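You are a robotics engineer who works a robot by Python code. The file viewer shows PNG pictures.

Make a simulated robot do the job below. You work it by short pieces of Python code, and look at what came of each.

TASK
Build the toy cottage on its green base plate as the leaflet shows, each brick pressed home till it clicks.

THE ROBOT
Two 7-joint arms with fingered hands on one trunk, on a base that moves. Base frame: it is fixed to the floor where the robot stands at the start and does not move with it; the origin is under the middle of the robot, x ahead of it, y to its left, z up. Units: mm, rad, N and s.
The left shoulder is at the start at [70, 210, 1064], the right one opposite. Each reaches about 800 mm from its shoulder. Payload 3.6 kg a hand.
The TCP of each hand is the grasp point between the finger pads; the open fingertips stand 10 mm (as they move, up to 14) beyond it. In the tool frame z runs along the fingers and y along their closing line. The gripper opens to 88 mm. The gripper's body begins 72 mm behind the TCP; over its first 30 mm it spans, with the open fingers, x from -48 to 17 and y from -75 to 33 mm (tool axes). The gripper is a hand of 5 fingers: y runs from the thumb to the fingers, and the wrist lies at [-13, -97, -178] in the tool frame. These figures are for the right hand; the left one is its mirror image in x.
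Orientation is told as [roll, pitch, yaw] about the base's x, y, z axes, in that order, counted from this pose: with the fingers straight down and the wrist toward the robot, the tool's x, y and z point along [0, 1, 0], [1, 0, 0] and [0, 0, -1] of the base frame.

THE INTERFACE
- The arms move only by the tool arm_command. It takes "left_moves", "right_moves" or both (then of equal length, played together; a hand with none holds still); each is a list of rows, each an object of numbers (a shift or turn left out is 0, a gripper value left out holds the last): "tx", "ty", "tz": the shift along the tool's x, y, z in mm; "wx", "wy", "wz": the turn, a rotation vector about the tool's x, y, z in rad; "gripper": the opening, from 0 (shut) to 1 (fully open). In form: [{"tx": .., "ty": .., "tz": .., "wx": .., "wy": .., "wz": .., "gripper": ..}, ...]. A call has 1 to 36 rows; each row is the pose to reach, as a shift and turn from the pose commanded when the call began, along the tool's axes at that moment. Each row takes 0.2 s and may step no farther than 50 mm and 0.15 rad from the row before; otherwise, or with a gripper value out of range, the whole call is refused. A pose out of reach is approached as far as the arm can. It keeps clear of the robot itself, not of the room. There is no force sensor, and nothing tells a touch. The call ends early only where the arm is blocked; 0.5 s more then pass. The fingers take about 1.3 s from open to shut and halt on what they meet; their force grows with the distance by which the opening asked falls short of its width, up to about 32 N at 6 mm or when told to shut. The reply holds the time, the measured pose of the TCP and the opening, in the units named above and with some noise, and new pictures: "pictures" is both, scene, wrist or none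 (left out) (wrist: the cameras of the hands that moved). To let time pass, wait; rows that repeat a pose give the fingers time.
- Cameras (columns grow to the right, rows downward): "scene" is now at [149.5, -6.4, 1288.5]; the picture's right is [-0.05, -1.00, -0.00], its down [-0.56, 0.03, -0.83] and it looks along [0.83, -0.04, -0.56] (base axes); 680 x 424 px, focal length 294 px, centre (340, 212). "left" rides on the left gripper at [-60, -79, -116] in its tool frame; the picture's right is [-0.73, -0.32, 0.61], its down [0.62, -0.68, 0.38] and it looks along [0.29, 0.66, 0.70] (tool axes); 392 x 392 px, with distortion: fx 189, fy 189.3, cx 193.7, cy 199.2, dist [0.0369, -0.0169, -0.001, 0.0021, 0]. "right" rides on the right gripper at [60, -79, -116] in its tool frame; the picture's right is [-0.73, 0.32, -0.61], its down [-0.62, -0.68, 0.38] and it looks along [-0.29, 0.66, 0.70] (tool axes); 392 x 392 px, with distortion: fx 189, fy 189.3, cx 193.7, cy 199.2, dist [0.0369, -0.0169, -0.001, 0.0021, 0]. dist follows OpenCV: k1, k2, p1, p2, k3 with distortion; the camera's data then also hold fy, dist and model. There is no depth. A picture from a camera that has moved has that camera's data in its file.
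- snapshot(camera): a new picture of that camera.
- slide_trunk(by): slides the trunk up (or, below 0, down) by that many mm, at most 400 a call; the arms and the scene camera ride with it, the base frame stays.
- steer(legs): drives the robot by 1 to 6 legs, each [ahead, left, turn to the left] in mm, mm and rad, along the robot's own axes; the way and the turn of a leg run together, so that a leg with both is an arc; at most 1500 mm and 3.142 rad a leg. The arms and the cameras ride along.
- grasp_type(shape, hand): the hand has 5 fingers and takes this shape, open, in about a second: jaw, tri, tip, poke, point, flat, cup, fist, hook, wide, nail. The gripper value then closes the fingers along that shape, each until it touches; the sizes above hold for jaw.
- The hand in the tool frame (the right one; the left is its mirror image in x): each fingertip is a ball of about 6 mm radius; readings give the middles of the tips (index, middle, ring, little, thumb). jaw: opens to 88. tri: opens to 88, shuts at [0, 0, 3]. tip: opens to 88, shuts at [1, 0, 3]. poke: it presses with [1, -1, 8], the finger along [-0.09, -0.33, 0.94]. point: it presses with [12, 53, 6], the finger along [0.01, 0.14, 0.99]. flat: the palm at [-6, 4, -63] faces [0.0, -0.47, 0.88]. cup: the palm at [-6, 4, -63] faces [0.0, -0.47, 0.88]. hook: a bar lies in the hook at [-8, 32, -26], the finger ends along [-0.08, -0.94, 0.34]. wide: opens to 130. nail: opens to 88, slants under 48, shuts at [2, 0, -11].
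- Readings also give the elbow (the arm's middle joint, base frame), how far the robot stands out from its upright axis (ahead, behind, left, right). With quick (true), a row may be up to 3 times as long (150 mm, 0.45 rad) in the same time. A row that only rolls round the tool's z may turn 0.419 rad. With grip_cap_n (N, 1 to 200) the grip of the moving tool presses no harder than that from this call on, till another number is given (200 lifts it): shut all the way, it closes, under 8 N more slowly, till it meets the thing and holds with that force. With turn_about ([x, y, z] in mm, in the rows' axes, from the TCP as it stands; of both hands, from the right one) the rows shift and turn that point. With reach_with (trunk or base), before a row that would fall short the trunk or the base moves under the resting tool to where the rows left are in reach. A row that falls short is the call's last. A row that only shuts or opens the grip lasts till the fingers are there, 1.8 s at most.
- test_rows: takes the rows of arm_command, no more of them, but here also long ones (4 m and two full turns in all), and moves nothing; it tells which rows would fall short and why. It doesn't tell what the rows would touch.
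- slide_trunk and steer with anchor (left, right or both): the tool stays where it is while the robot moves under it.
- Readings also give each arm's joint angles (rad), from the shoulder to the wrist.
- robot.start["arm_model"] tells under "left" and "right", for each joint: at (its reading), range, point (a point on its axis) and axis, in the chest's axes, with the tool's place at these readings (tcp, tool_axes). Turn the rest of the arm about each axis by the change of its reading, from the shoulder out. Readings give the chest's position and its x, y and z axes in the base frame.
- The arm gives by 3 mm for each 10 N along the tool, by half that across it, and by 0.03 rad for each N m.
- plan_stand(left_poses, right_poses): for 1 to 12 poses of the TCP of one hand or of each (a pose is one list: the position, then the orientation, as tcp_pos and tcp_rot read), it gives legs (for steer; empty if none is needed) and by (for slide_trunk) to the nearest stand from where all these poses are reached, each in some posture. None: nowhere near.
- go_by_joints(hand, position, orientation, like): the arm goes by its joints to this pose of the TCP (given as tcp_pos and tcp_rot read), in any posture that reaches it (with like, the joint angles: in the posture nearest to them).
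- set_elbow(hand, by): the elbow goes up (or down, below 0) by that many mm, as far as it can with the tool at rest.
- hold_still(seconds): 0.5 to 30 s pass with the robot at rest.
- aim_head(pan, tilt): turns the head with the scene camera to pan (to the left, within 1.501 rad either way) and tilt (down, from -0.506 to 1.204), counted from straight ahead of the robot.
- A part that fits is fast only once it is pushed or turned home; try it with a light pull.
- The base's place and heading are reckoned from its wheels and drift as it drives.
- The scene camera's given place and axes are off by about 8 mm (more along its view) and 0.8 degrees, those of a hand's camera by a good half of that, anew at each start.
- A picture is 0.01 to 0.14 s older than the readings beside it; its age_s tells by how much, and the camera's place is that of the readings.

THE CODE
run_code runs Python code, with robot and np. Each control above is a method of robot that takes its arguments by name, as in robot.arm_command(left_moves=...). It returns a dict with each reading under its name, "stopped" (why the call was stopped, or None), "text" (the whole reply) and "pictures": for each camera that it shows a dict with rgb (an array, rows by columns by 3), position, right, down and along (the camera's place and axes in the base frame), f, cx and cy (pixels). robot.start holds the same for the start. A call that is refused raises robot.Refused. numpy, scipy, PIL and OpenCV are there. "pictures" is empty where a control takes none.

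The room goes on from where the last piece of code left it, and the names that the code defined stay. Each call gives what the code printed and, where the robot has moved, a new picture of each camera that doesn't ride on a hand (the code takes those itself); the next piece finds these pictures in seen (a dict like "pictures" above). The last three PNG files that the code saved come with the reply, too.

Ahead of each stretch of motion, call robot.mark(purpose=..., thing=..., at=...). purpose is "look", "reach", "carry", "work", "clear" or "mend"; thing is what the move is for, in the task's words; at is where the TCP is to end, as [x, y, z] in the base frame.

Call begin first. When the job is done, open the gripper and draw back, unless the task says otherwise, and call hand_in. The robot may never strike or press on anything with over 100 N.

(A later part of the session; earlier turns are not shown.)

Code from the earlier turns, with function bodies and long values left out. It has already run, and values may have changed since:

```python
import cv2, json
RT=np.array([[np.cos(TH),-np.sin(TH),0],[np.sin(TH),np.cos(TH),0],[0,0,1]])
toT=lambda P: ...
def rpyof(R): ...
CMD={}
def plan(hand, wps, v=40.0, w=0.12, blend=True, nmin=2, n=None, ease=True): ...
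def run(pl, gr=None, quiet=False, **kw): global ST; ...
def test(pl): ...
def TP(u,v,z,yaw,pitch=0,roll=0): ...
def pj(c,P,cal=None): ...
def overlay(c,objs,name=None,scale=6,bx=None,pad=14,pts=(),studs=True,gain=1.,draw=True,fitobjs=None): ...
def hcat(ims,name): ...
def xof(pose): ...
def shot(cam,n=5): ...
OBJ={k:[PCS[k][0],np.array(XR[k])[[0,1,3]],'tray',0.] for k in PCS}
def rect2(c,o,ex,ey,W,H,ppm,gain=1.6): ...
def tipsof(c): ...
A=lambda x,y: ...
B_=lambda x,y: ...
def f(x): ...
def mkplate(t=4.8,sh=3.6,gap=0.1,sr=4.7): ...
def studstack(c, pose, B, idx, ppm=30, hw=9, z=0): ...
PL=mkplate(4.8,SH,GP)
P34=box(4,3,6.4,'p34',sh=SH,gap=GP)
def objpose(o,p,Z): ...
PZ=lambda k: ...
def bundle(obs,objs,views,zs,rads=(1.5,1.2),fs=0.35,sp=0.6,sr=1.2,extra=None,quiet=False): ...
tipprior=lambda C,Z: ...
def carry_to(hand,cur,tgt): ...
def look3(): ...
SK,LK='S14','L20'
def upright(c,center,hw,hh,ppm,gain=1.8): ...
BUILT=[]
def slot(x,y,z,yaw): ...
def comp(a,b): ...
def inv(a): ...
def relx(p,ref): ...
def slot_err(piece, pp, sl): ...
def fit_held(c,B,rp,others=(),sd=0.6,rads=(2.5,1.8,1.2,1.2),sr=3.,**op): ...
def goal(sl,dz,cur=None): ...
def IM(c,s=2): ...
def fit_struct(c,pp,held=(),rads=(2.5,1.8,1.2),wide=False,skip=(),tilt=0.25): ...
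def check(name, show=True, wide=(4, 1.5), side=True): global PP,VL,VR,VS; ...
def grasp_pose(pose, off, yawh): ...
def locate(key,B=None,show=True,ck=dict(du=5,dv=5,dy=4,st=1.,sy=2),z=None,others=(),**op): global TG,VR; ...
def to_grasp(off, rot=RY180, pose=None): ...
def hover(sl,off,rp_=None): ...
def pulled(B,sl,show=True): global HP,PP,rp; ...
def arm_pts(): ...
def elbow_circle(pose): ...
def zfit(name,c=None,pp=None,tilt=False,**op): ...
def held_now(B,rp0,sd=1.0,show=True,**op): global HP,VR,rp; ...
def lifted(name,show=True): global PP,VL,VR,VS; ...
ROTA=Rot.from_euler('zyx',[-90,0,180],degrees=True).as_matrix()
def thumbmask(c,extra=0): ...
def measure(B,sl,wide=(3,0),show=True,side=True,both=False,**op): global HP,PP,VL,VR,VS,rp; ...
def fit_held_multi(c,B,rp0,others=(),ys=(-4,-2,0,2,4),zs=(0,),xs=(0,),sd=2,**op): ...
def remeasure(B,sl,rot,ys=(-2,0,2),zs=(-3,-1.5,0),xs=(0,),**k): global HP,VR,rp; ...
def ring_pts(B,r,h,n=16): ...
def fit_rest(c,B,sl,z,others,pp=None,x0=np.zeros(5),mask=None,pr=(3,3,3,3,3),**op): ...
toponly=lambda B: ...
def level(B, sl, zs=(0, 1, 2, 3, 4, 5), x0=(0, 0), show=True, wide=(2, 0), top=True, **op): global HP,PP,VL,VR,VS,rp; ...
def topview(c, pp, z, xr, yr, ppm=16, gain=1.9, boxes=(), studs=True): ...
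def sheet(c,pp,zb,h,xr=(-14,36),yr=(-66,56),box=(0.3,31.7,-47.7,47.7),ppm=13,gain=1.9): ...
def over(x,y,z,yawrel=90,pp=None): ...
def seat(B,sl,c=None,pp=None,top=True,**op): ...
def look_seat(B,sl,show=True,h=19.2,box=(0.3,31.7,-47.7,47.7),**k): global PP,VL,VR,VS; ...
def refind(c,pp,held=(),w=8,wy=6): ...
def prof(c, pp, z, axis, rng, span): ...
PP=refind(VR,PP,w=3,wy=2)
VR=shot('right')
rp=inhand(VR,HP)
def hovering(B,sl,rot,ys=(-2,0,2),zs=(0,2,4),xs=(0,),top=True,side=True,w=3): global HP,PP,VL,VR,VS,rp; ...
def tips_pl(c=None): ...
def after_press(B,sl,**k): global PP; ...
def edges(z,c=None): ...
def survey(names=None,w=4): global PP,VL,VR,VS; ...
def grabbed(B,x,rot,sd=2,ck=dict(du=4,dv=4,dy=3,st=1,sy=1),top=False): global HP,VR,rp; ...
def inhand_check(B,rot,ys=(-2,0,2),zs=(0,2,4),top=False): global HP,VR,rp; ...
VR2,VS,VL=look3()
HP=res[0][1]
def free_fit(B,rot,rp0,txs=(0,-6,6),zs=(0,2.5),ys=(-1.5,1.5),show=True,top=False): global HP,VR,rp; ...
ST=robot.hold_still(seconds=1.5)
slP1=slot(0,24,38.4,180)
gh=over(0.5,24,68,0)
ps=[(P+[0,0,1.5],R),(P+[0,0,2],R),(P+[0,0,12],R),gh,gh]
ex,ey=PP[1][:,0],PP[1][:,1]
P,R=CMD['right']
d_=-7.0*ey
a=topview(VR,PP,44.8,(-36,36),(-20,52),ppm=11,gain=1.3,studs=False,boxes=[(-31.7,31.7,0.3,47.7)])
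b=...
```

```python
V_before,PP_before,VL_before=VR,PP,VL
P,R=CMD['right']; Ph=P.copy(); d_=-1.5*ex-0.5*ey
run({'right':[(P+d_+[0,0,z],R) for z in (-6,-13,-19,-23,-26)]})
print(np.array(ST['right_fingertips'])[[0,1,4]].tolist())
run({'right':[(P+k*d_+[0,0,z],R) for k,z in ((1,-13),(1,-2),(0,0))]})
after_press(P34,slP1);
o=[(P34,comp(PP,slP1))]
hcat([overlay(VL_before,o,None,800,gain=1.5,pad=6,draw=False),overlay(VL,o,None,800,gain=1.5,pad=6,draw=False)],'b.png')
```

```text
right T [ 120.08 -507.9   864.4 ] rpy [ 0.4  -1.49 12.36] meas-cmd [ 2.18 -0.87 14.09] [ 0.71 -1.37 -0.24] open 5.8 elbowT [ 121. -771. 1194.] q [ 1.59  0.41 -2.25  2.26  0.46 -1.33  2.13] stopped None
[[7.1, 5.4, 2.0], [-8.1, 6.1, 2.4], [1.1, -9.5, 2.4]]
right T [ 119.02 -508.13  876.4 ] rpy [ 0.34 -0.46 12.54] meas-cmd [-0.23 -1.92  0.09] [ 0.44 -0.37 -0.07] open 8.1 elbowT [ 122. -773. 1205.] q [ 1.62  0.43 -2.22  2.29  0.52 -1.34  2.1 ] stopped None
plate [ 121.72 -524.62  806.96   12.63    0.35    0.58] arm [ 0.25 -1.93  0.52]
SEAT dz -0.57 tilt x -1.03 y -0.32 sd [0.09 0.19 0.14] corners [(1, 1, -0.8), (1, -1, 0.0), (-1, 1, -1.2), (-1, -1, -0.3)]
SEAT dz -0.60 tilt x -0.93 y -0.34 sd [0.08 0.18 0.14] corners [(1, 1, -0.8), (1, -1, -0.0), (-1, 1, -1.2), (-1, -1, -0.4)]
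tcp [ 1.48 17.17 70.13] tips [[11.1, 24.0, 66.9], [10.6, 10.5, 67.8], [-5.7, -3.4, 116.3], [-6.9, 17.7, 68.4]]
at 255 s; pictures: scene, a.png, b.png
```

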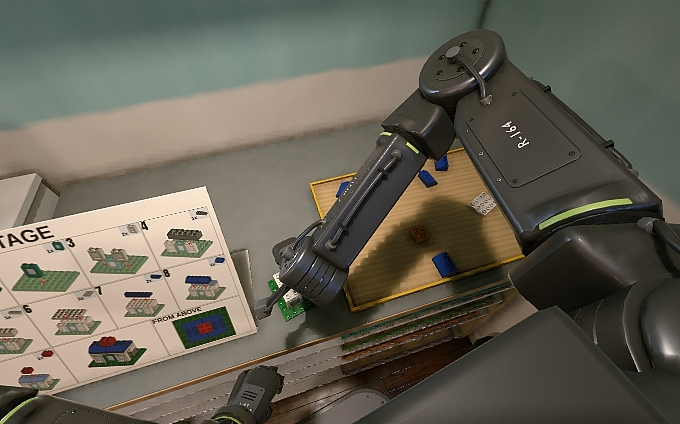

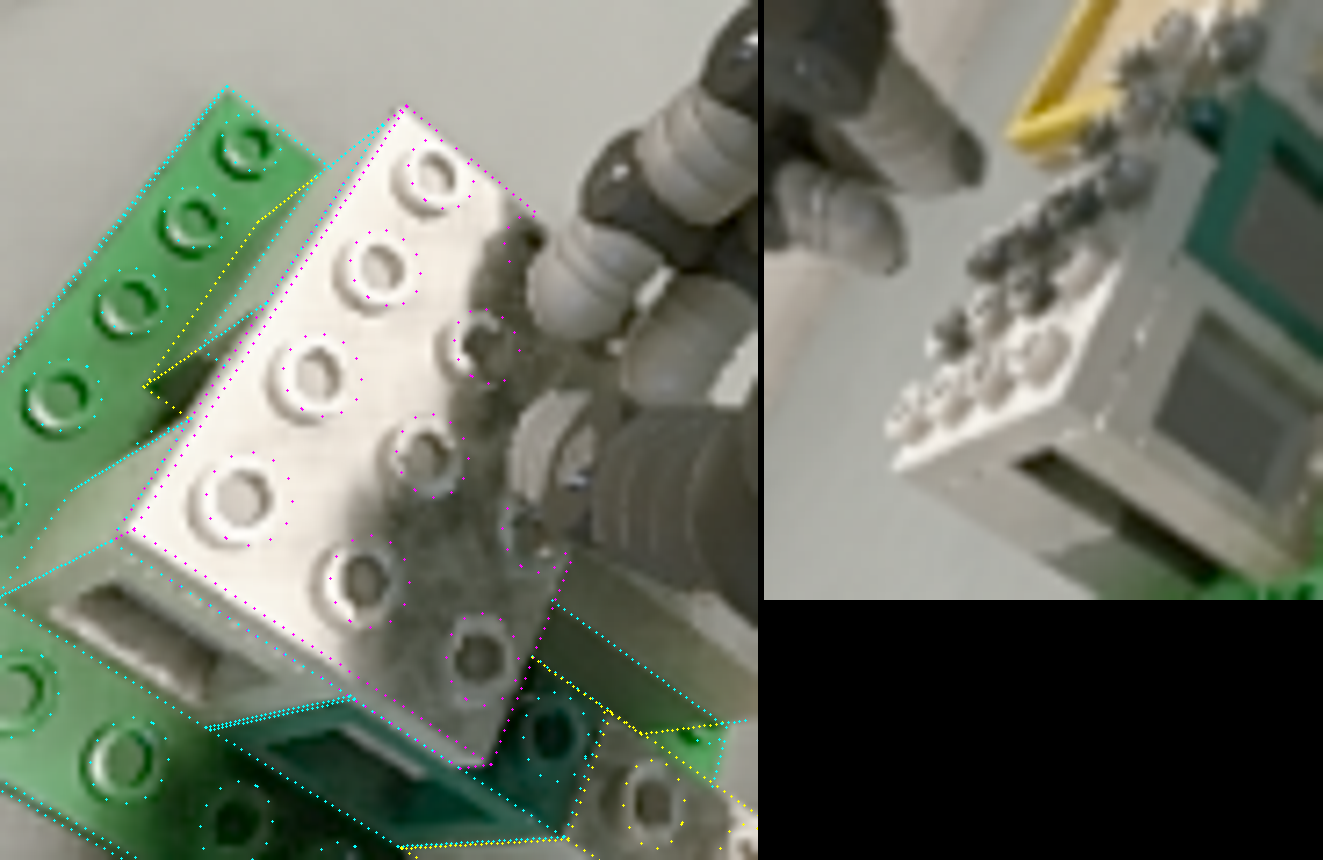

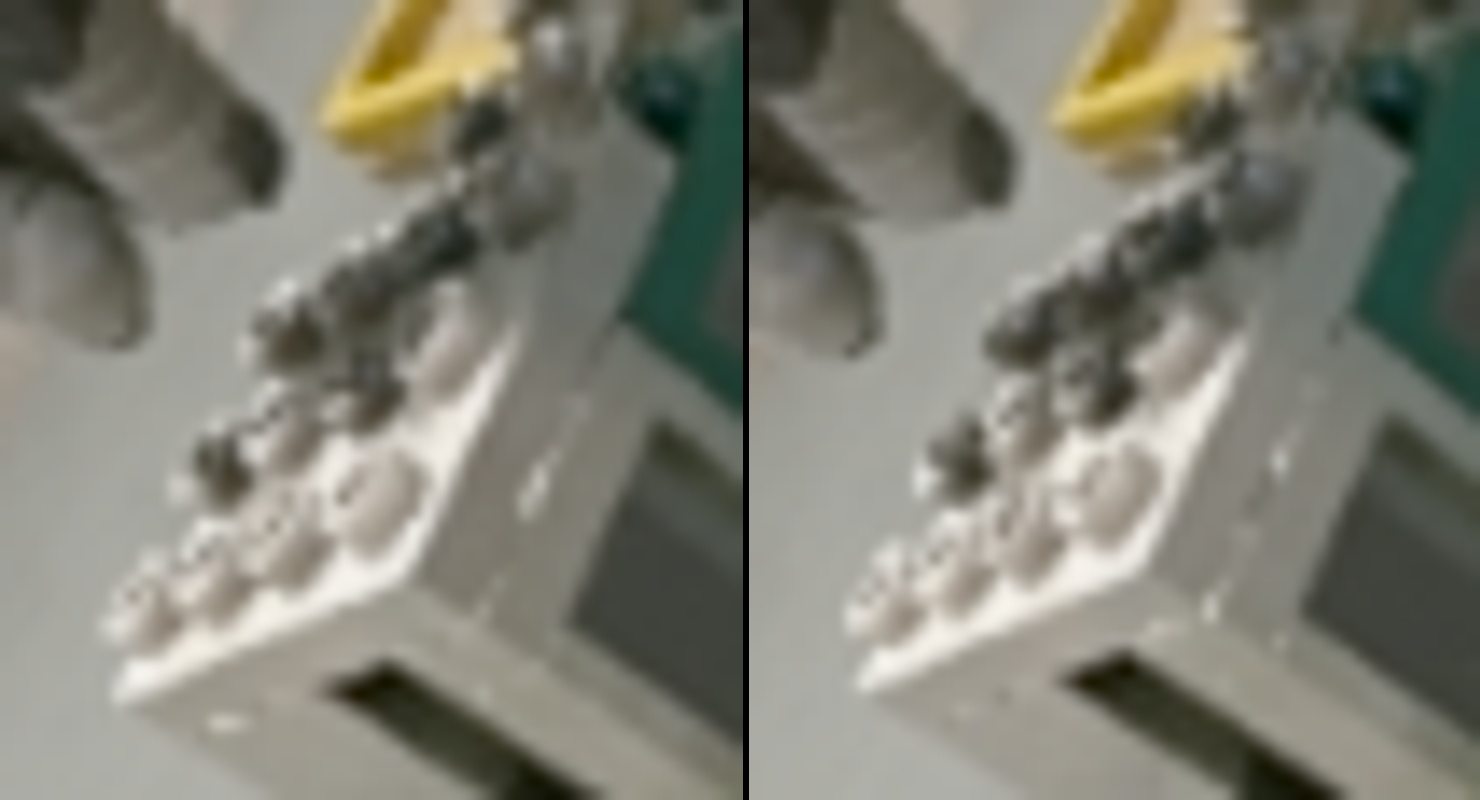

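```python
BUILT.append((P34,slP1,'plateL'))
gg=grasp_pose(PZ('pl1')[1],[0,0,10],-68.3)
pl=plan('right',[TP(128,-560,890,5),TP(178,-960,868,-62),(gg[0]+[0,0,18],gg[1])],v=44,w=0.125); print(len(pl)); r_=test({'right':pl+[gg]})
if 'every row is in reach' in r_['text']:
    robot.mark(purpose='reach',thing='white 3x4 plate',at=[float(a) for a in gg[0]])
    n=len(pl); run({'right':pl},{'right':[float(np.clip(0.06+(i)/7*0.77,0,0.83)) for i in range(n)]})
    x=locate('pl1',ck=dict(du=6,dv=6,dy=4,st=1.,sy=2)); print(np.array(VR['tips'])); OBJ['pl1'][1][:]=x[[0,1,3]]
    VL=shot('left',9); VL['key']=LK; VS=shot('scene'); VS['key']=SK
    objs=[(b,comp(PP,s_)) for b,s_,_ in BUILT][::-1]
    hcat([overlay(VL,objs,None,900,gain=1.2,pad=8,draw=False),overlay(VS,objs,None,700,gain=1.2,pad=8,draw=False)],'b.png')
```

```text
14
every row is in reach
right fingertips at the last pose, as now bent (base frame): [[1207.0, -748.0, 810.0], [1202.0, -761.0, 810.0], [1182.0, -768.0, 859.0], [1177.0, -776.0, 864.0], [1188.0, -747.0, 811.0]]
right T [  184.85 -1011.83   830.  ] rpy [  0.46   0.11 -68.19] meas-cmd [-2.46 -0.5  -4.06] [ 0.28 -0.38  0.11] open 72.0 elbowT [ -89. -998. 1186.] q [ 1.51  1.48 -2.17  1.75  0.69 -1.1   2.04] stopped None
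edges n/median/inl [(402, 0.19, 0.91)]
pl1 found [  187.44 -1010.81   806.59   -68.08] sd [0.03 0.09 0.14 0.07] arm [-2.48 -1.01 -3.82]
in tool [ 2.99 -0.86 23.93] rot [-89.86   0.48 179.83]
[[  7.8  41.3   2.6]
 [ -7.   42.4   4.4]
 [-20.8  -6.5 -46.2]
 [-31.3  -6.6 -51.7]
 [  0.3 -43.5   2.4]]
at 259 s; pictures: scene, a.png, b.png
```

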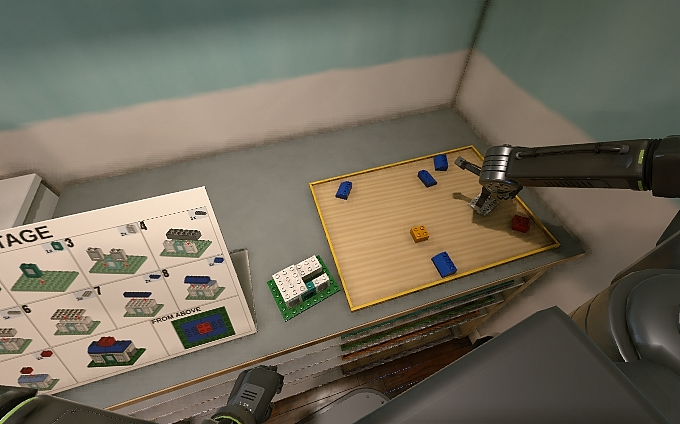

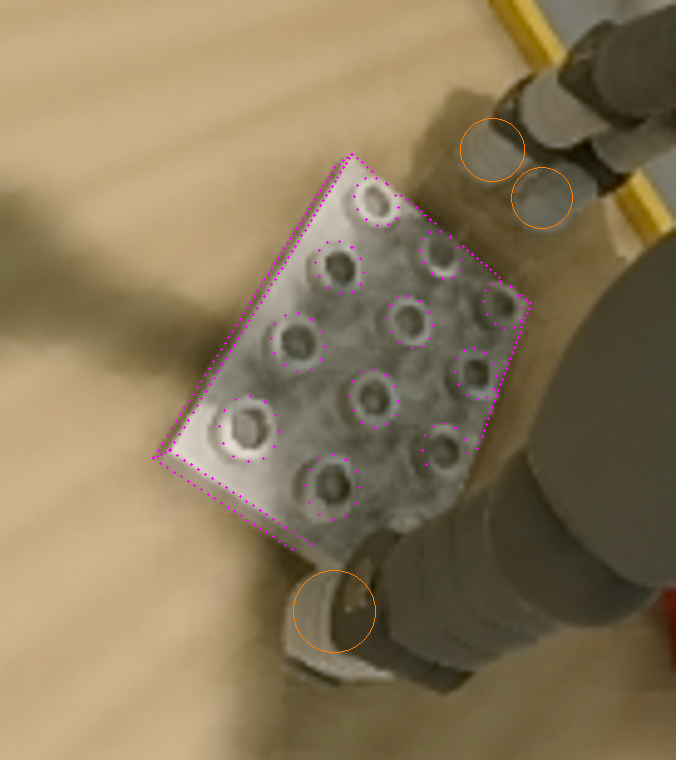

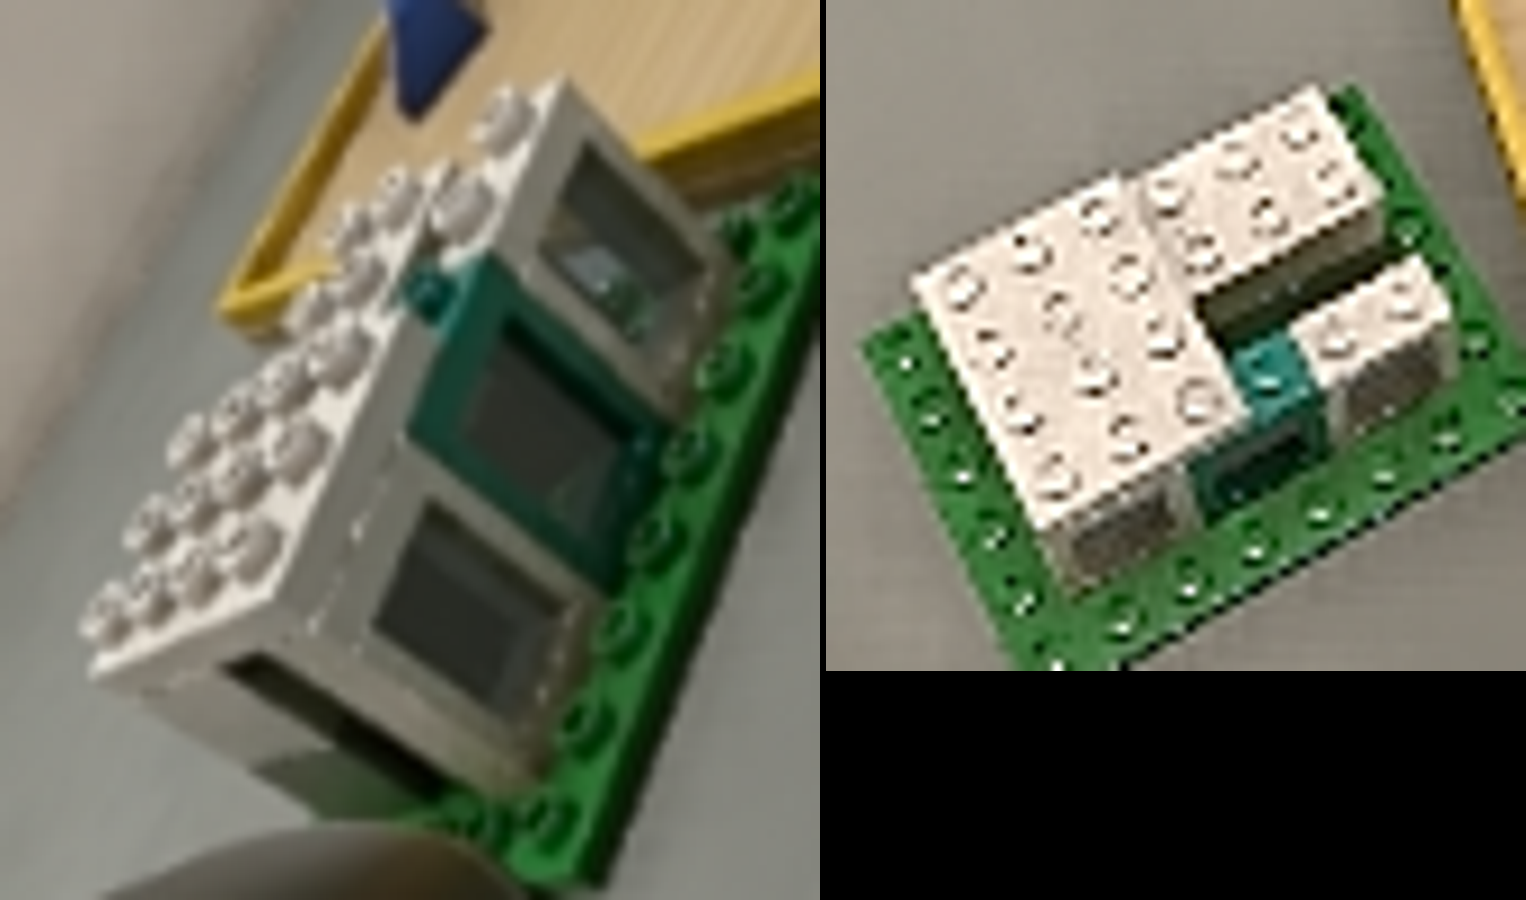

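```python
def vprof(c,pp,plane,pos,span,zr):
    # height of the strongest edge on a vertical face; plane 'x' (x=pos, span in y) or 'y'
    t=np.arange(zr[0],zr[1],0.1); s_=np.arange(span[0],span[1],0.4); Z,S=np.meshgrid(t,s_,indexing='ij'); K=np.full_like(Z,pos); X,Y=(K,S) if plane=='x' else (S,K)
    W=np.stack([X,Y,Z],-1)@pp[1].T+pp[0]; uv=pj(c,W).astype(np.float32); im=cv2.remap(np.asarray(c['rgb'],np.float32),uv[...,0],uv[...,1],cv2.INTER_CUBIC).mean(1)
    g=np.linalg.norm(np.gradient(im,axis=0),axis=1); g=np.convolve(g,np.ones(5)/5,'same'); g[:3]=0; g[-3:]=0; i=g.argmax(); m=(abs(t-t[i])<1.5)&(g>0.5*g[i]); return round(float((t[m]*g[m]).sum()/g[m].sum()),2)
def left_pose(c=None):
    c=c or VL; pl_=refind(c,PP,w=4,wy=2); pl_=fit_struct(c,pl_,tilt=1.0); print('left view plate',xof(pl_)); return pl_
def front(c,pp,z1=60):
    o=pp[0]+pp[1]@np.array([-31.7,56,z1]); return rect2(c,o,-pp[1][:,1],-pp[1][:,2],112,z1+4,12,1.2)
PPL=left_pose()
print('plate top',[vprof(VL,PPL,'x',-31.7,(a,a+11),(42,47.5)) for a in (35,24,13,2)])
print('win1 top',[vprof(VL,PPL,'x',-31.7,(a,a+14),(35.5,41)) for a in (-32,-46)],'door/plate',vprof(VL,PPL,'x',-31.7,(2,14),(35.5,41)),'door top',vprof(VL,PPL,'x',-31.7,(-14,-2),(35.5,41)))
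print('opening tops',vprof(VL,PPL,'x',-31.7,(24,40),(29.5,35)),vprof(VL,PPL,'x',-31.7,(-8,8),(29.5,35)),vprof(VL,PPL,'x',-31.7,(-40,-24),(29.5,35)))
print('left end top',[vprof(VL,PPL,'y',47.7,(a,a+14),(42,47.5)) for a in (-30,-15,0,15)])
front(VL,PPL).save('a.png')
```

```text
left view plate [ 123.5  -525.72  806.59   12.46   -0.12   -0.32]
plate top [44.9, 44.78, 44.77, 44.82]
win1 top [38.22, 38.16] door/plate 38.8 door top 38.39
opening tops 32.35 32.36 32.31
left end top [44.79, 44.77, 44.51, 44.43]
at 259 s; pictures: a.png
```

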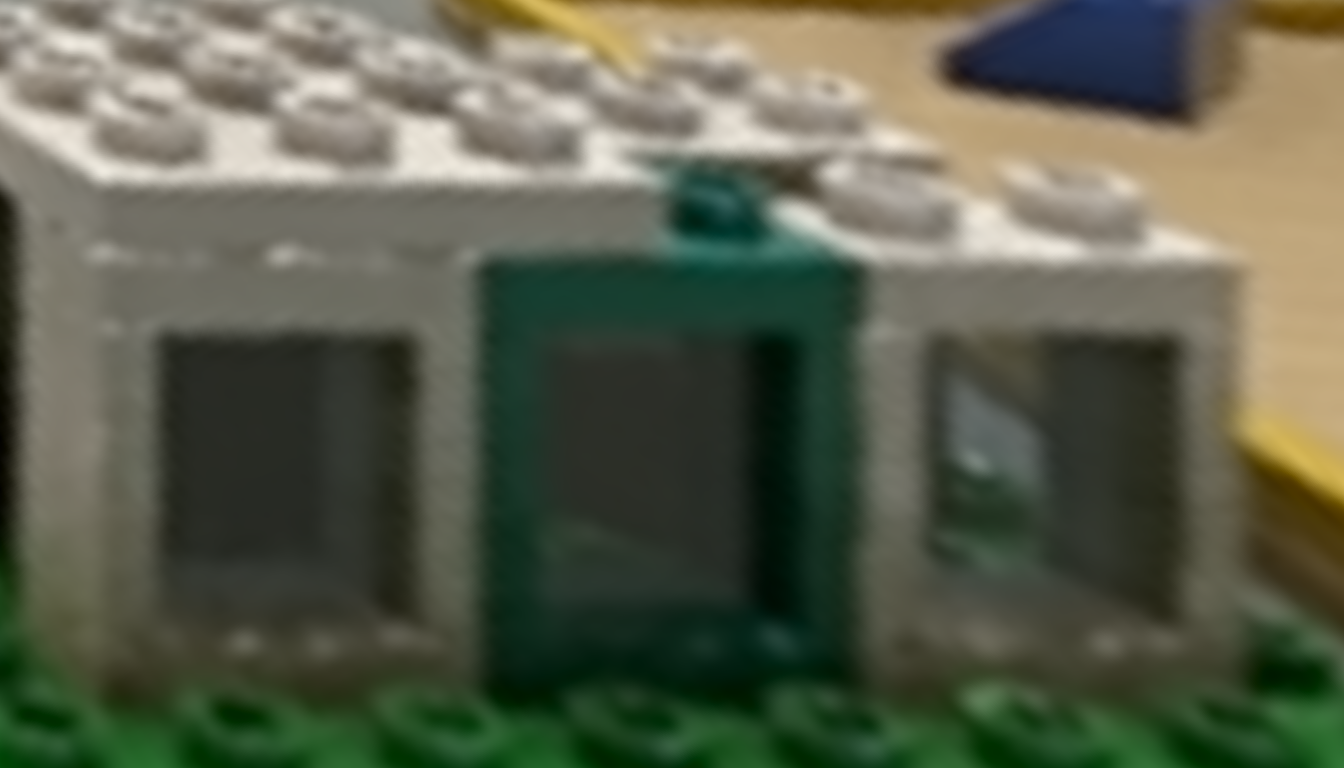

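```python
slP2=slot(0,-24,38.4,0)
g=to_grasp([0.2,0,9.4],rot=ROTA)
run({'right':plan('right',[g],n=3)},{'right':0.83})
x=locate('pl1',ck=dict(du=2,dv=2,dy=0,st=1.,sy=2)); print(np.array(VR['tips'])[[0,1,4]].tolist())
```

```text
right T [  189.02 -1011.54   816.6 ] rpy [  0.23  -0.17 -68.19] meas-cmd [-0.75 -2.2  -2.94] [ 0.26 -0.66 -0.03] open 72.0 elbowT [ -75. -998. 1181.] q [ 1.48  1.44 -2.17  1.71  0.69 -1.08  2.08] stopped None
edges n/median/inl [(318, 0.19, 0.91)]
pl1 found [  187.8  -1008.98   807.07   -68.07] sd [0.03 0.11 0.15 0.08] arm [-1.04 -1.39 -2.26]
in tool [-0.29 -1.12 10.89] rot [ -89.89    0.26 -179.92]
[[7.8, 41.3, 2.6], [-7.0, 42.4, 4.4], [0.3, -43.5, 2.4]]
at 260 s; pictures: scene, a.png
```

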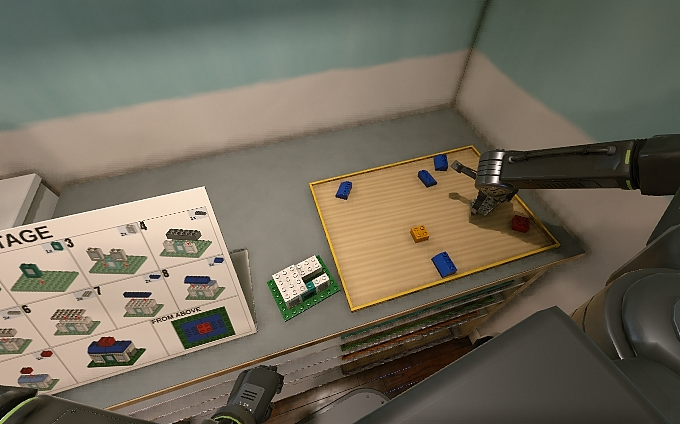

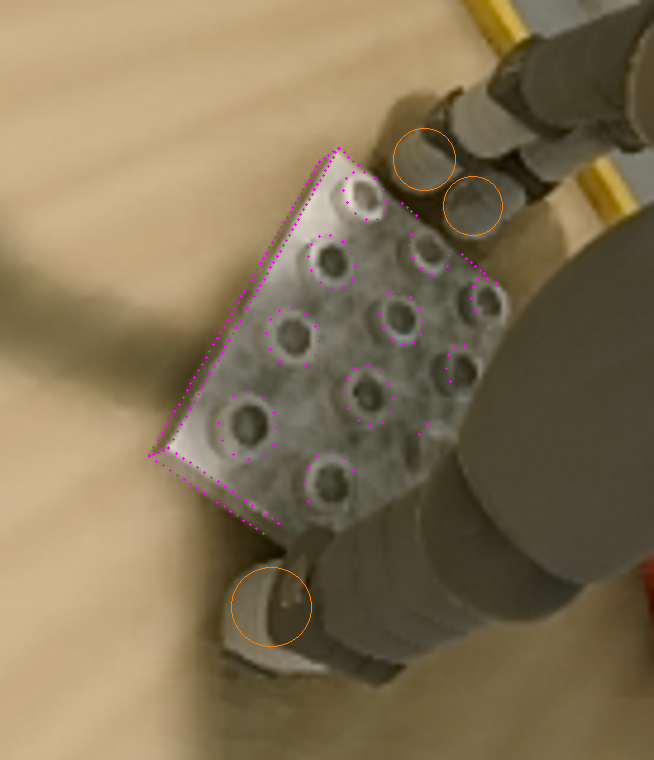

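```python
P,R=CMD['right']; Pt=P+R@np.array([-0.3,-0.6,0])+[0,0,-1.9]
run({'right':[(Pt,R)]*7},{'right':[0.80,0.66,0.66,0.66,0.66,0.66,0.66]},grip_cap_n=4)
grabbed(P34,x,ROTA)
```

```text
right T [  187.7 -1009.3   816.2] rpy [  0.11  -0.29 -68.19] meas-cmd [-1.56 -0.41 -1.44] [ 0.11 -0.59 -0.03] open 62.5 elbowT [ -74. -996. 1181.] q [ 1.48  1.44 -2.18  1.71  0.68 -1.08  2.09] stopped None
edges n/median/inl [(285, 0.18, 0.9)]
[  186.03 -1010.     806.63   -67.38]
edges n/median/inl [(281, 0.18, 0.91)]
in-hand change [ 0.1  -0.34 -0.46] [ 0.75 -0.53  0.17]
in hand [ 0.22 -0.78  9.48] [ 1.11 -0.66 -0.58] world [  185.95 -1009.62   807.09   -67.55     0.76    -0.52] [[6.6, 36.8, 3.4], [-6.5, 39.0, 2.7], [0.3, -36.5, 3.6]]
at 263 s; pictures: scene, a.png
```

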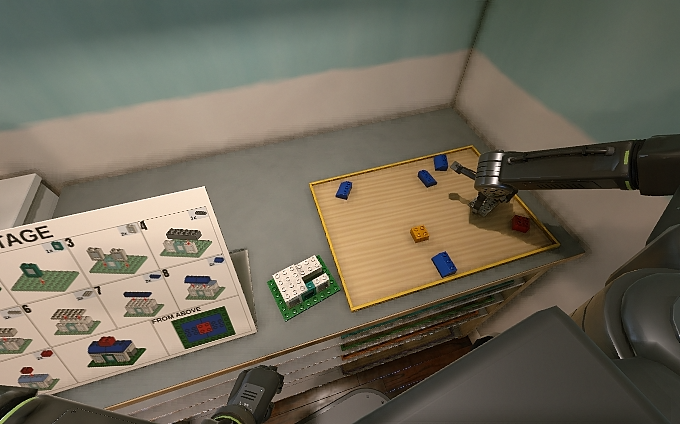

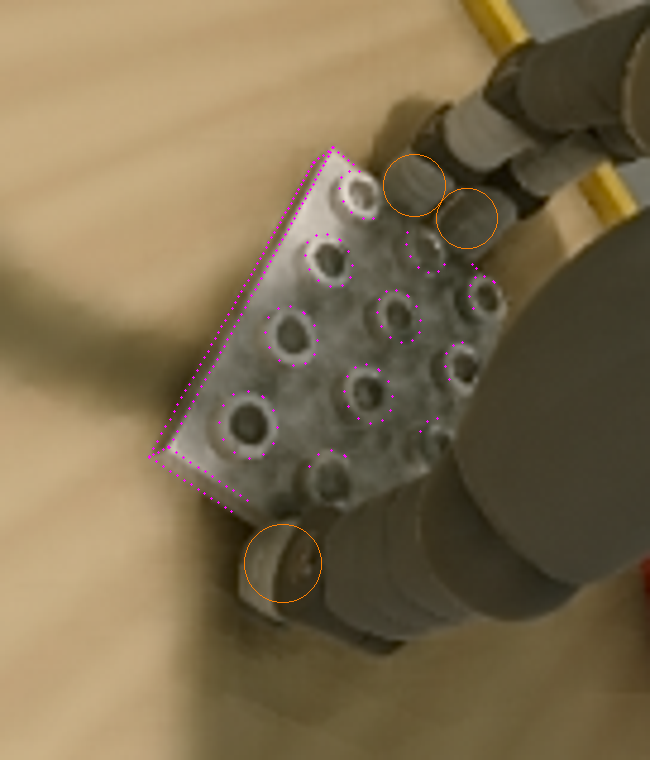

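```python
robot.mark(purpose='carry',thing='white 3x4 plate',at=[float(a) for a in over(0,-24,48,0)[0]])
run({'right':[(Pt+[0,0,z],R) for z in (0.8,1.2,1.3,1.3,2.6,4.6,7.2)]})
free_fit(P34,ROTA,rp[0],txs=(0,-5,5),zs=(0,2.5),ys=(0,))
tl=VR['tips']; print('thumb in plate frame',(tl[4]-rp[0])@rp[1],'fingers',(tl[0]-rp[0])@rp[1],(tl[1]-rp[0])@rp[1])
```

```text
right T [  187.1  -1010.94   820.7 ] rpy [  0.23  -0.17 -68.19] meas-cmd [-2.17 -2.05 -4.14] [ 0.26 -0.66 -0.03] open 54.5 elbowT [ -79. -998. 1181.] q [ 1.49  1.45 -2.17  1.72  0.69 -1.09  2.07] stopped None
3.534 [ 0.44  0.09 14.66] [ 0.86 -1.04 -1.35] [  187.06 -1010.6    806.88   -66.84     0.62    -0.81]
3.533 [ 0.44  0.09 14.66] [ 0.87 -1.03 -1.35] [  187.06 -1010.59   806.88   -66.84     0.63    -0.8 ]
2.872 [-2.89  5.01 20.74] [ 0.46 -1.98 -1.14] [  185.83 -1016.42   800.81   -67.06     0.23    -1.76]
[[7.5, 32.7, 2.9], [-6.9, 34.2, 3.3], [-0.2, -33.3, 2.6]]
thumb in plate frame [-33.57  -0.06  11.55] fingers [32.59  6.07 12.37] [33.75 -8.35 11.73]
at 265 s; pictures: scene, a.png
```

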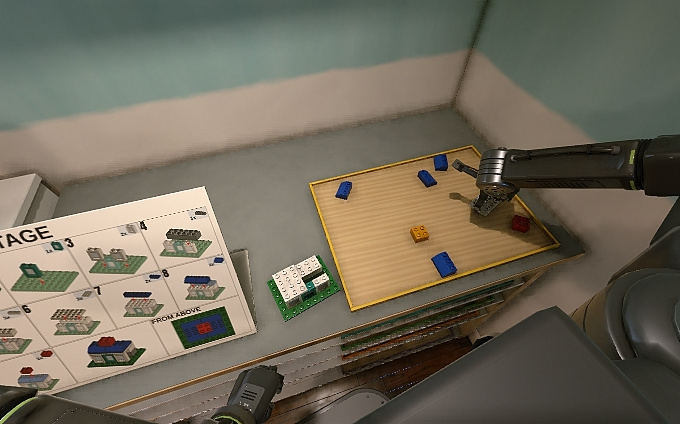

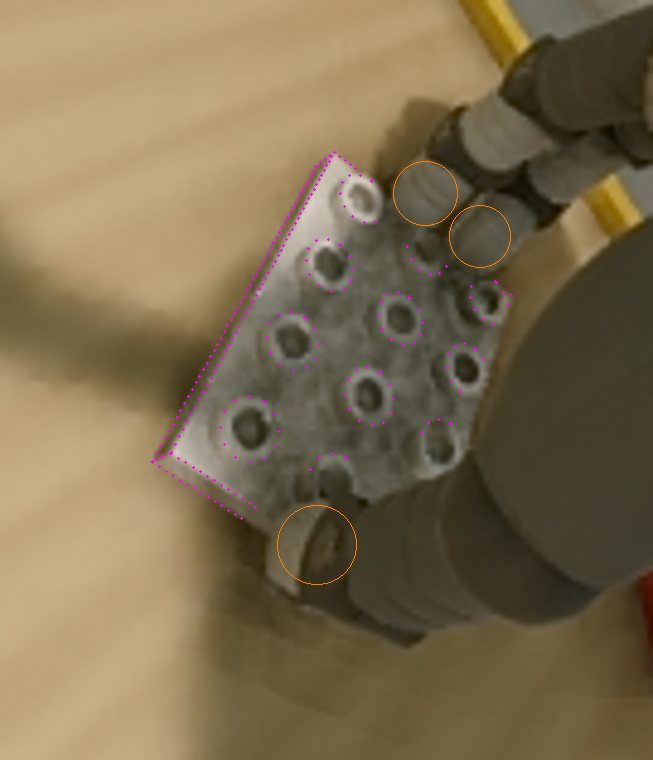

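```python
run({'right':[(Pt+[0,0,z],R) for z in (11,15.5,15.5,15.5)]})
free_fit(P34,ROTA,rp[0],txs=(0,-5,5),zs=(0,3,8),ys=(0,))
tl=VR['tips']; print('thumb in plate frame',(tl[4]-rp[0])@rp[1],'fingers',(tl[0]-rp[0])@rp[1],(tl[1]-rp[0])@rp[1])
```

```text
right T [  187.17 -1011.01   830.3 ] rpy [  0.23  -0.11 -68.19] meas-cmd [-2.1  -2.12 -2.84] [ 0.32 -0.63 -0.03] open 57.0 elbowT [  -84. -1000.  1184.] q [ 1.5   1.47 -2.15  1.74  0.7  -1.12  2.04] stopped None
3.561 [-0.71  0.65 24.11] [ 0.94 -0.37 -1.48] [  187.38 -1011.88   806.58   -66.79     0.8     -0.05]
3.561 [-0.71  0.65 24.11] [ 0.94 -0.37 -1.48] [  187.38 -1011.88   806.58   -66.78     0.79    -0.05]
3.560 [-0.71  0.64 24.1 ] [ 0.95 -0.39 -1.47] [  187.38 -1011.88   806.59   -66.79     0.81    -0.06]
[[7.2, 33.6, 3.2], [-7.0, 35.3, 3.1], [-1.2, -35.3, 2.9]]
thumb in plate frame [-36.29   0.3   20.61] fingers [32.8   6.92 21.49] [34.13 -7.32 21.52]
at 266 s; pictures: scene, a.png
```

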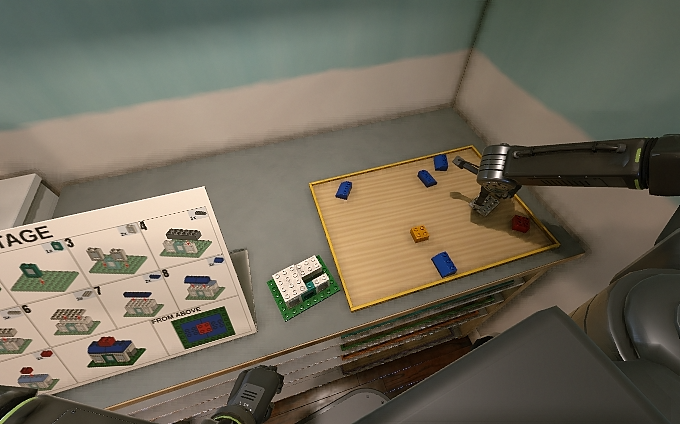

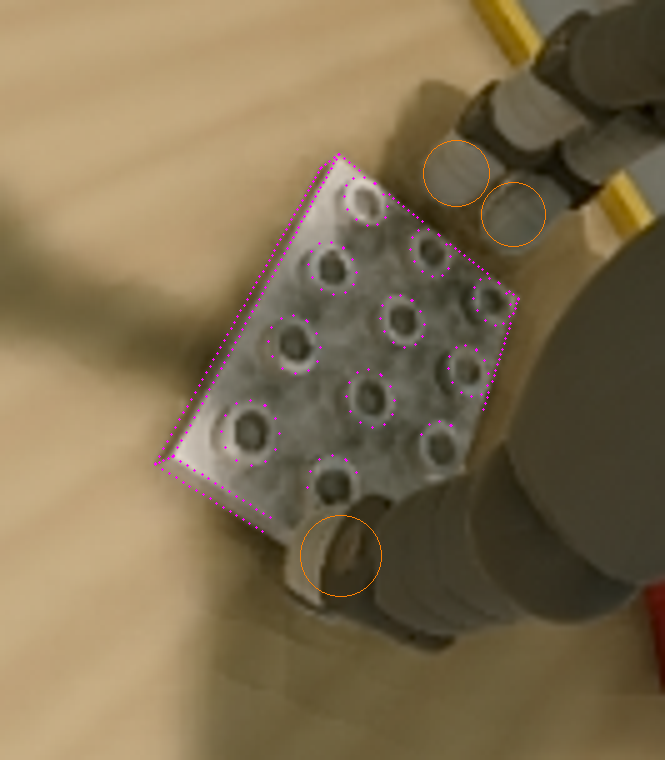

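```python
robot.mark(purpose='mend',thing='white 3x4 plate',at=[float(a) for a in Pt])
TG=HP; g=to_grasp([0.0,-0.3,8.0],rot=ROTA); Pt=np.array([g[0][0],g[0][1],Pt[2]-0.5]); R=g[1]; print(g[0],Pt)
run({'right':[(Pt+[0,0,z],R) for z in (15,9,3,0)]},{'right':[0.82]*4})
x=locate('pl1',ck=dict(du=3,dv=3,dy=2,st=1.,sy=1),show=False)
run({'right':[(Pt+[0,0,z],R) for z in (0,0.3,0.8,1.3,1.8,2.2,2.5,2.5)]},{'right':[0.5]*8},grip_cap_n=4)
grabbed(P34,x,ROTA)
```

```text
[1196.7  -745.7   817.03] [1196.7  -745.7   817.14]
right T [  187.67 -1011.35   816.2 ] rpy [ -0.46   0.74 -66.82] meas-cmd [-1.47 -1.23 -0.94] [ 0.13 -0.36 -0.14] open 71.8 elbowT [  -78. -1001.  1184.] q [ 1.47  1.44 -2.16  1.7   0.7  -1.06  2.04] stopped None
edges n/median/inl [(310, 0.19, 0.91)]
pl1 found [  186.12 -1011.64   805.42   -66.54] sd [0.03 0.11 0.15 0.08] arm [-2.24 -1.32 -1.3 ]
in tool [ 0.04  0.22 10.05] rot [-89.79  -0.48 179.3 ]
right T [  187.05 -1012.28   816.1 ] rpy [ -0.4    1.03 -66.82] meas-cmd [-2.08 -2.16 -3.54] [ 0.42 -0.3  -0.15] open 56.7 elbowT [  -80. -1001.  1181.] q [ 1.47  1.45 -2.15  1.7   0.71 -1.06  2.02] stopped None
edges n/median/inl [(267, 0.18, 0.93)]
[  186.04 -1010.2    808.6    -66.51]
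edges n/median/inl [(266, 0.16, 0.96)]
in-hand change [-0.28  0.51  0.61] [-0.79 -0.41 -0.13]
in hand [ 0.21 -1.81 10.17] [-1.74 -0.03 -0.35] world [  185.97 -1010.82   807.99   -66.37    -0.79    -0.41] [[7.7, 34.7, 2.5], [-7.8, 36.5, 2.5], [1.0, -35.4, 1.9]]
at 269 s; pictures: scene, a.png
```

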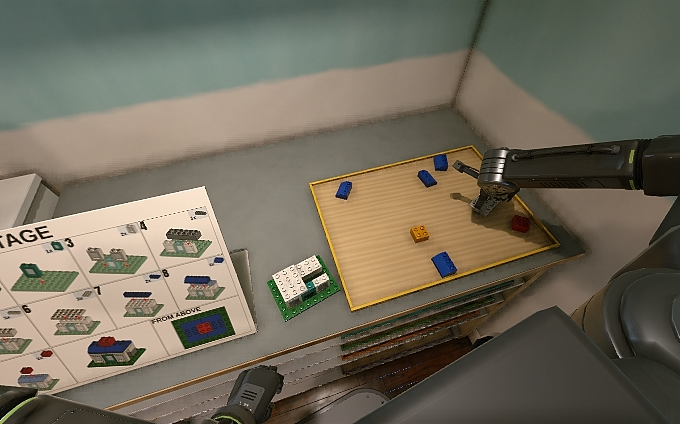

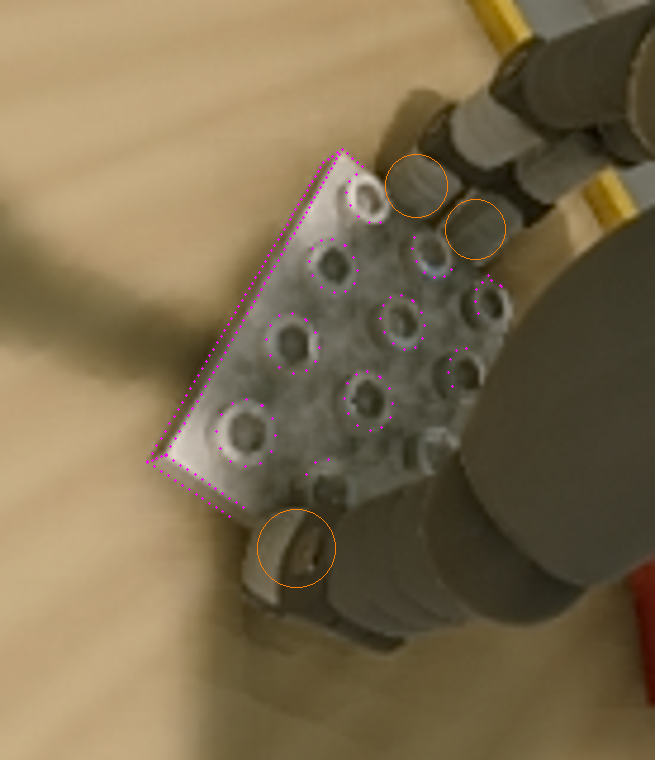

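```python
robot.mark(purpose='carry',thing='white 3x4 plate',at=[float(a) for a in over(0,-24,48,0)[0]])
run({'right':[(Pt+[0,0,z],R) for z in (4.5,7.5,10.5)]})
free_fit(P34,ROTA,rp[0],txs=(0,-5,-10),zs=(0,3),ys=(0,))
tl=VR['tips']; print('thumb in plate frame',(tl[4]-rp[0])@rp[1],'fingers',(tl[0]-rp[0])@rp[1],(tl[1]-rp[0])@rp[1])
```

```text
right T [  187.27 -1012.49   824.4 ] rpy [ -0.4    0.92 -66.7 ] meas-cmd [-1.87 -2.37 -3.24] [ 0.32 -0.34 -0.03] open 55.7 elbowT [ -82. -998. 1184.] q [ 1.48  1.46 -2.14  1.72  0.71 -1.08  2.  ] stopped None
3.851 [ 0.02 -2.39 11.05] [-3.22  1.53 -0.6 ] [  185.75 -1009.98   813.25   -66.08    -2.33     1.1 ]
3.850 [-0.   -2.36 11.08] [-3.26  1.48 -0.6 ] [  185.75 -1010.01   813.21   -66.08    -2.37     1.05]
3.850 [-0.   -2.35 11.09] [-3.26  1.5  -0.61] [  185.75 -1010.02   813.21   -66.07    -2.37     1.08]
[[7.2, 35.4, 2.4], [-7.8, 35.1, 2.3], [-1.1, -35.3, 1.8]]
thumb in plate frame [-32.34  -0.51  11.11] fingers [38.29  6.99  6.32] [37.85 -8.    6.84]
at 270 s; pictures: scene, a.png
```

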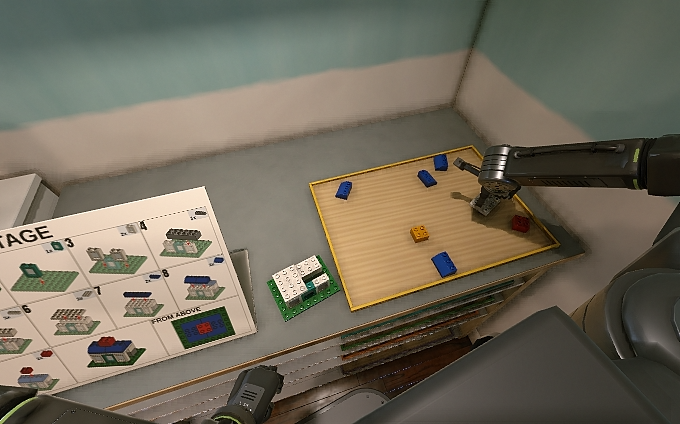

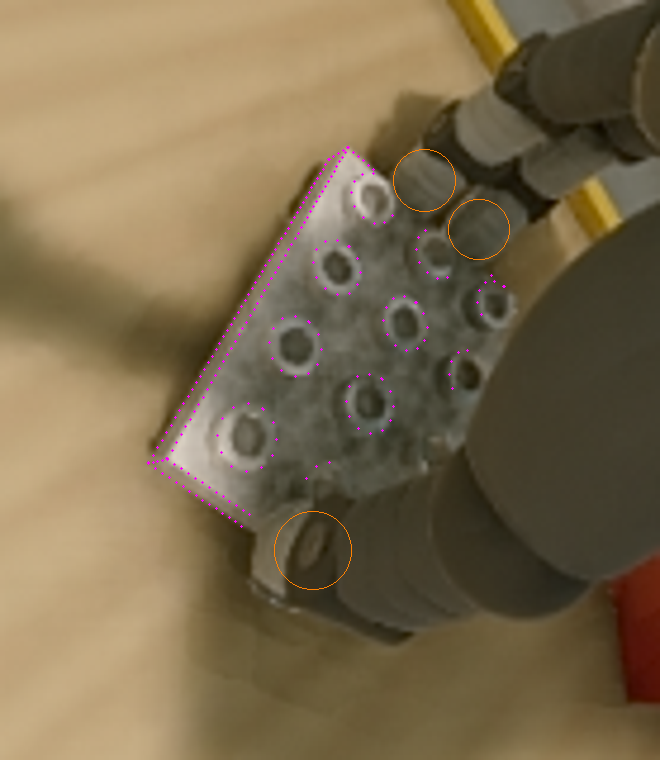

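```python
P,R=CMD['right']; gh=hover(slP2,[0,-3,11]); g0=hover(slP2,[0,-55,22]); print(toT(gh[0]),np.degrees(rpyof(RT.T@gh[1])))
pl=plan('right',[(P+[0,0,20],R),TP(165,-860,858,-42),TP(148,-720,868,-12),g0,gh],v=33,w=0.125); print(len(pl))
for p_,R_ in pl[-5:]: e,w=slot_err((p_+R_@rp[0],R_@rp[1]),PP,slP2); print(e.round(1),w.round(1))
r_=test({'right':pl})
if 'every row is in reach' in r_['text']:
    robot.mark(purpose='carry',thing='white 3x4 plate',at=[float(a) for a in hover(slP2,[0,0,0])[0]])
    run({'right':pl}); hovering(P34,slP2,None,ys=(-2,0,2),zs=(0,2),top=False)
```

```text
[ 131.01 -550.58  866.96] [-0.96  3.57 12.03]
16
[  -9.7 -112.    17.8] [  0.2  -2.  -11.8]
[ -4.4 -80.5  20. ] [ 0.1 -0.9 -5.3]
[ -1.  -49.   19.1] [-0. -0.  0.]
[  0.  -17.3  14. ] [-0. -0.  0.]
[-0. -3. 11.] [-0. -0.  0.]
every row is in reach
right fingertips at the last pose, as now bent (base frame): [[851.0, -425.0, 862.0], [863.0, -433.0, 862.0], [852.0, -471.0, 919.0], [860.0, -477.0, 924.0], [817.0, -486.0, 867.0]]
right T [ 130.2  -552.47  867.2 ] rpy [-0.69  3.15 12.02] meas-cmd [-0.81 -1.89  0.24] [ 0.36 -0.36 -0.02] open 44.5 elbowT [  93. -852. 1161.] q [ 1.44  0.7  -2.05  2.3   0.49 -1.33  1.8 ] stopped None
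4.5772 [-1.84 -1.49 16.12] [ 0.71 -6.52  0.53]
4.5456 [-0.85 -0.94 17.59] [ 0.39 -1.49 -1.1 ]
3.8438 [ 1.04 -6.01 11.14] [ 3.74 -1.62 -0.3 ]
3.5552 [-1.58 -2.63 12.34] [ 0.14 -5.88 -0.45]
plate [ 121.48 -523.76  805.19   12.52    0.02    0.04] | arm [-0.55 -1.57 -0.34] [[8.0, 28.0, 3.4], [-8.0, 28.2, 2.6], [0.1, -27.2, 2.3]]
PIECE-SLOT shift [ 0.55 -7.35  6.46] turn [-5.57  0.59 -0.05]
at 275 s; pictures: scene, a.png
```

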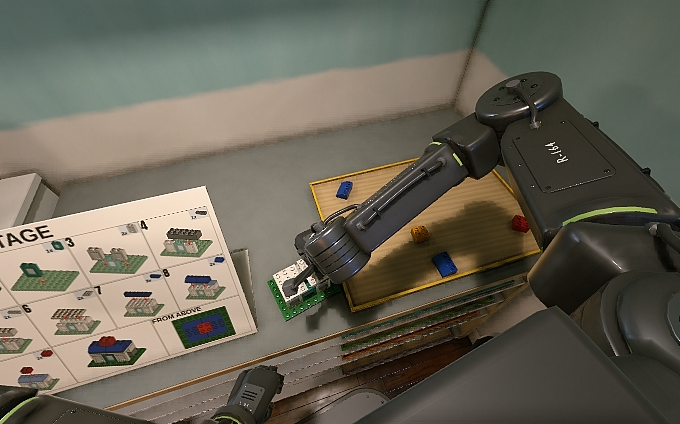

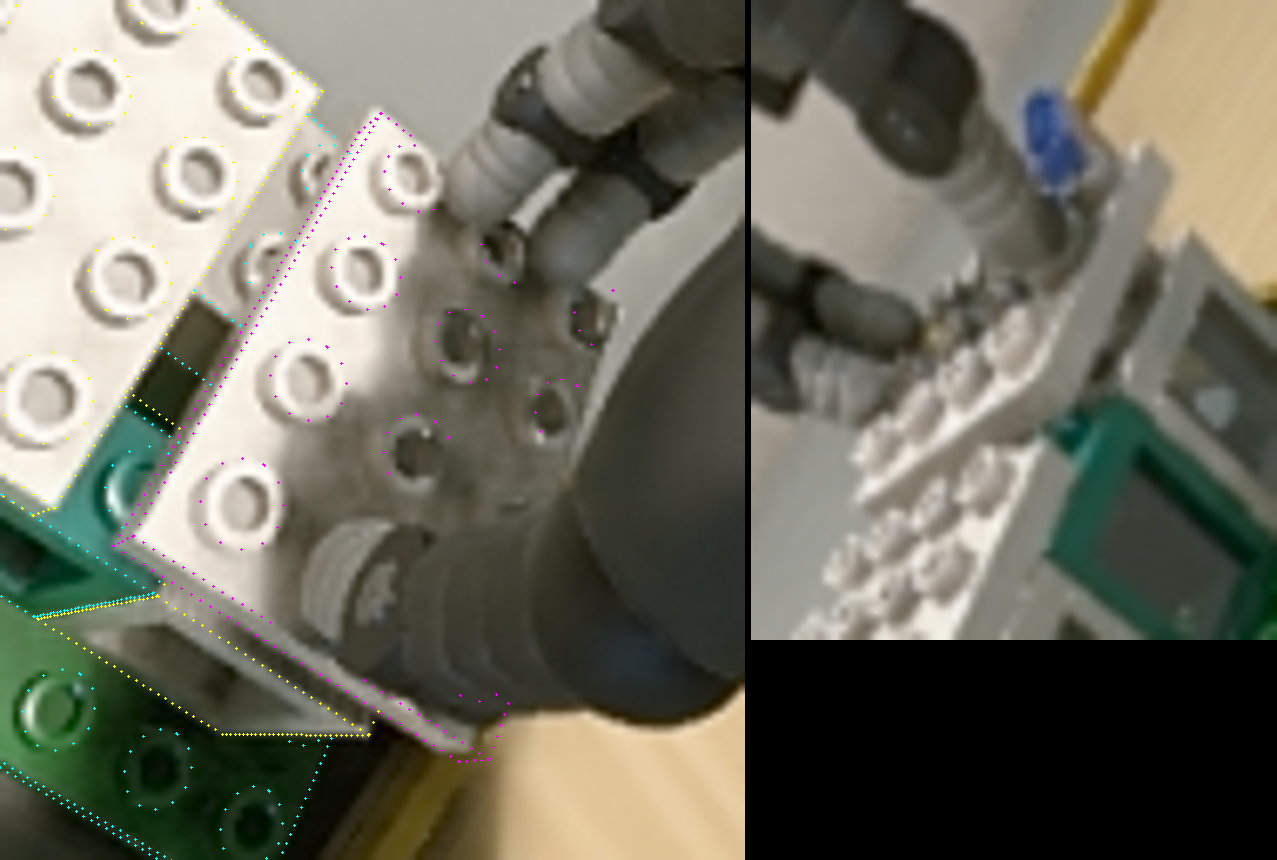

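```python
bs=[(b,comp(PP,s_)) for b,s_,_ in BUILT]; res=[]
for z in (3.6,5,6.5):
  for y in (-8,-6,-4):
    for tx in (0,-5):
        x,hp,s_=fit_rest(VR,P34,slP2,z,bs,x0=np.array([1.,y,tx,0,0]),pr=(5,20,8,5,5)); res.append((s_,z,x,hp))
res.sort(key=lambda r:-r[0])
for r in res[:6]: print('%.3f'%r[0],r[1],r[2])
HP=res[0][3]; tips_pl()
PPL=left_pose(); im=front(VL,PPL,70); im.save('b.png')
objs=[(P34,HP),(PL,PP)]+bs
hcat([overlay(VR,objs,None,860,gain=1.4,pad=16,fitobjs=objs[:1],pts=tipsof(VR)),overlay(VL,[(P34,comp(PPL,comp(inv(PP),HP)))],None,760,gain=1.4,pad=14)],'a.png')
```

```text
4.544 5 [ 1.   -6.32 -0.31  0.23  1.34]
4.541 5 [ 1.   -6.31 -0.27  0.21  1.33]
4.539 5 [ 1.   -6.31 -0.25  0.19  1.35]
4.538 5 [ 1.   -6.31 -0.25  0.19  1.35]
4.508 3.6 [ 1.68 -6.65  0.33 -0.41  1.41]
4.501 3.6 [ 1.68 -6.63  0.37 -0.44  1.44]
tcp [  2.91 -29.36  60.86] tips [[30.7, -21.6, 55.9], [30.9, -37.6, 56.8], [0.4, -49.4, 112.6], [-24.4, -29.1, 60.0]]
left view plate [ 123.71 -525.23  807.05   12.55   -0.54   -0.42]
at 275 s; pictures: b.png, a.png
```

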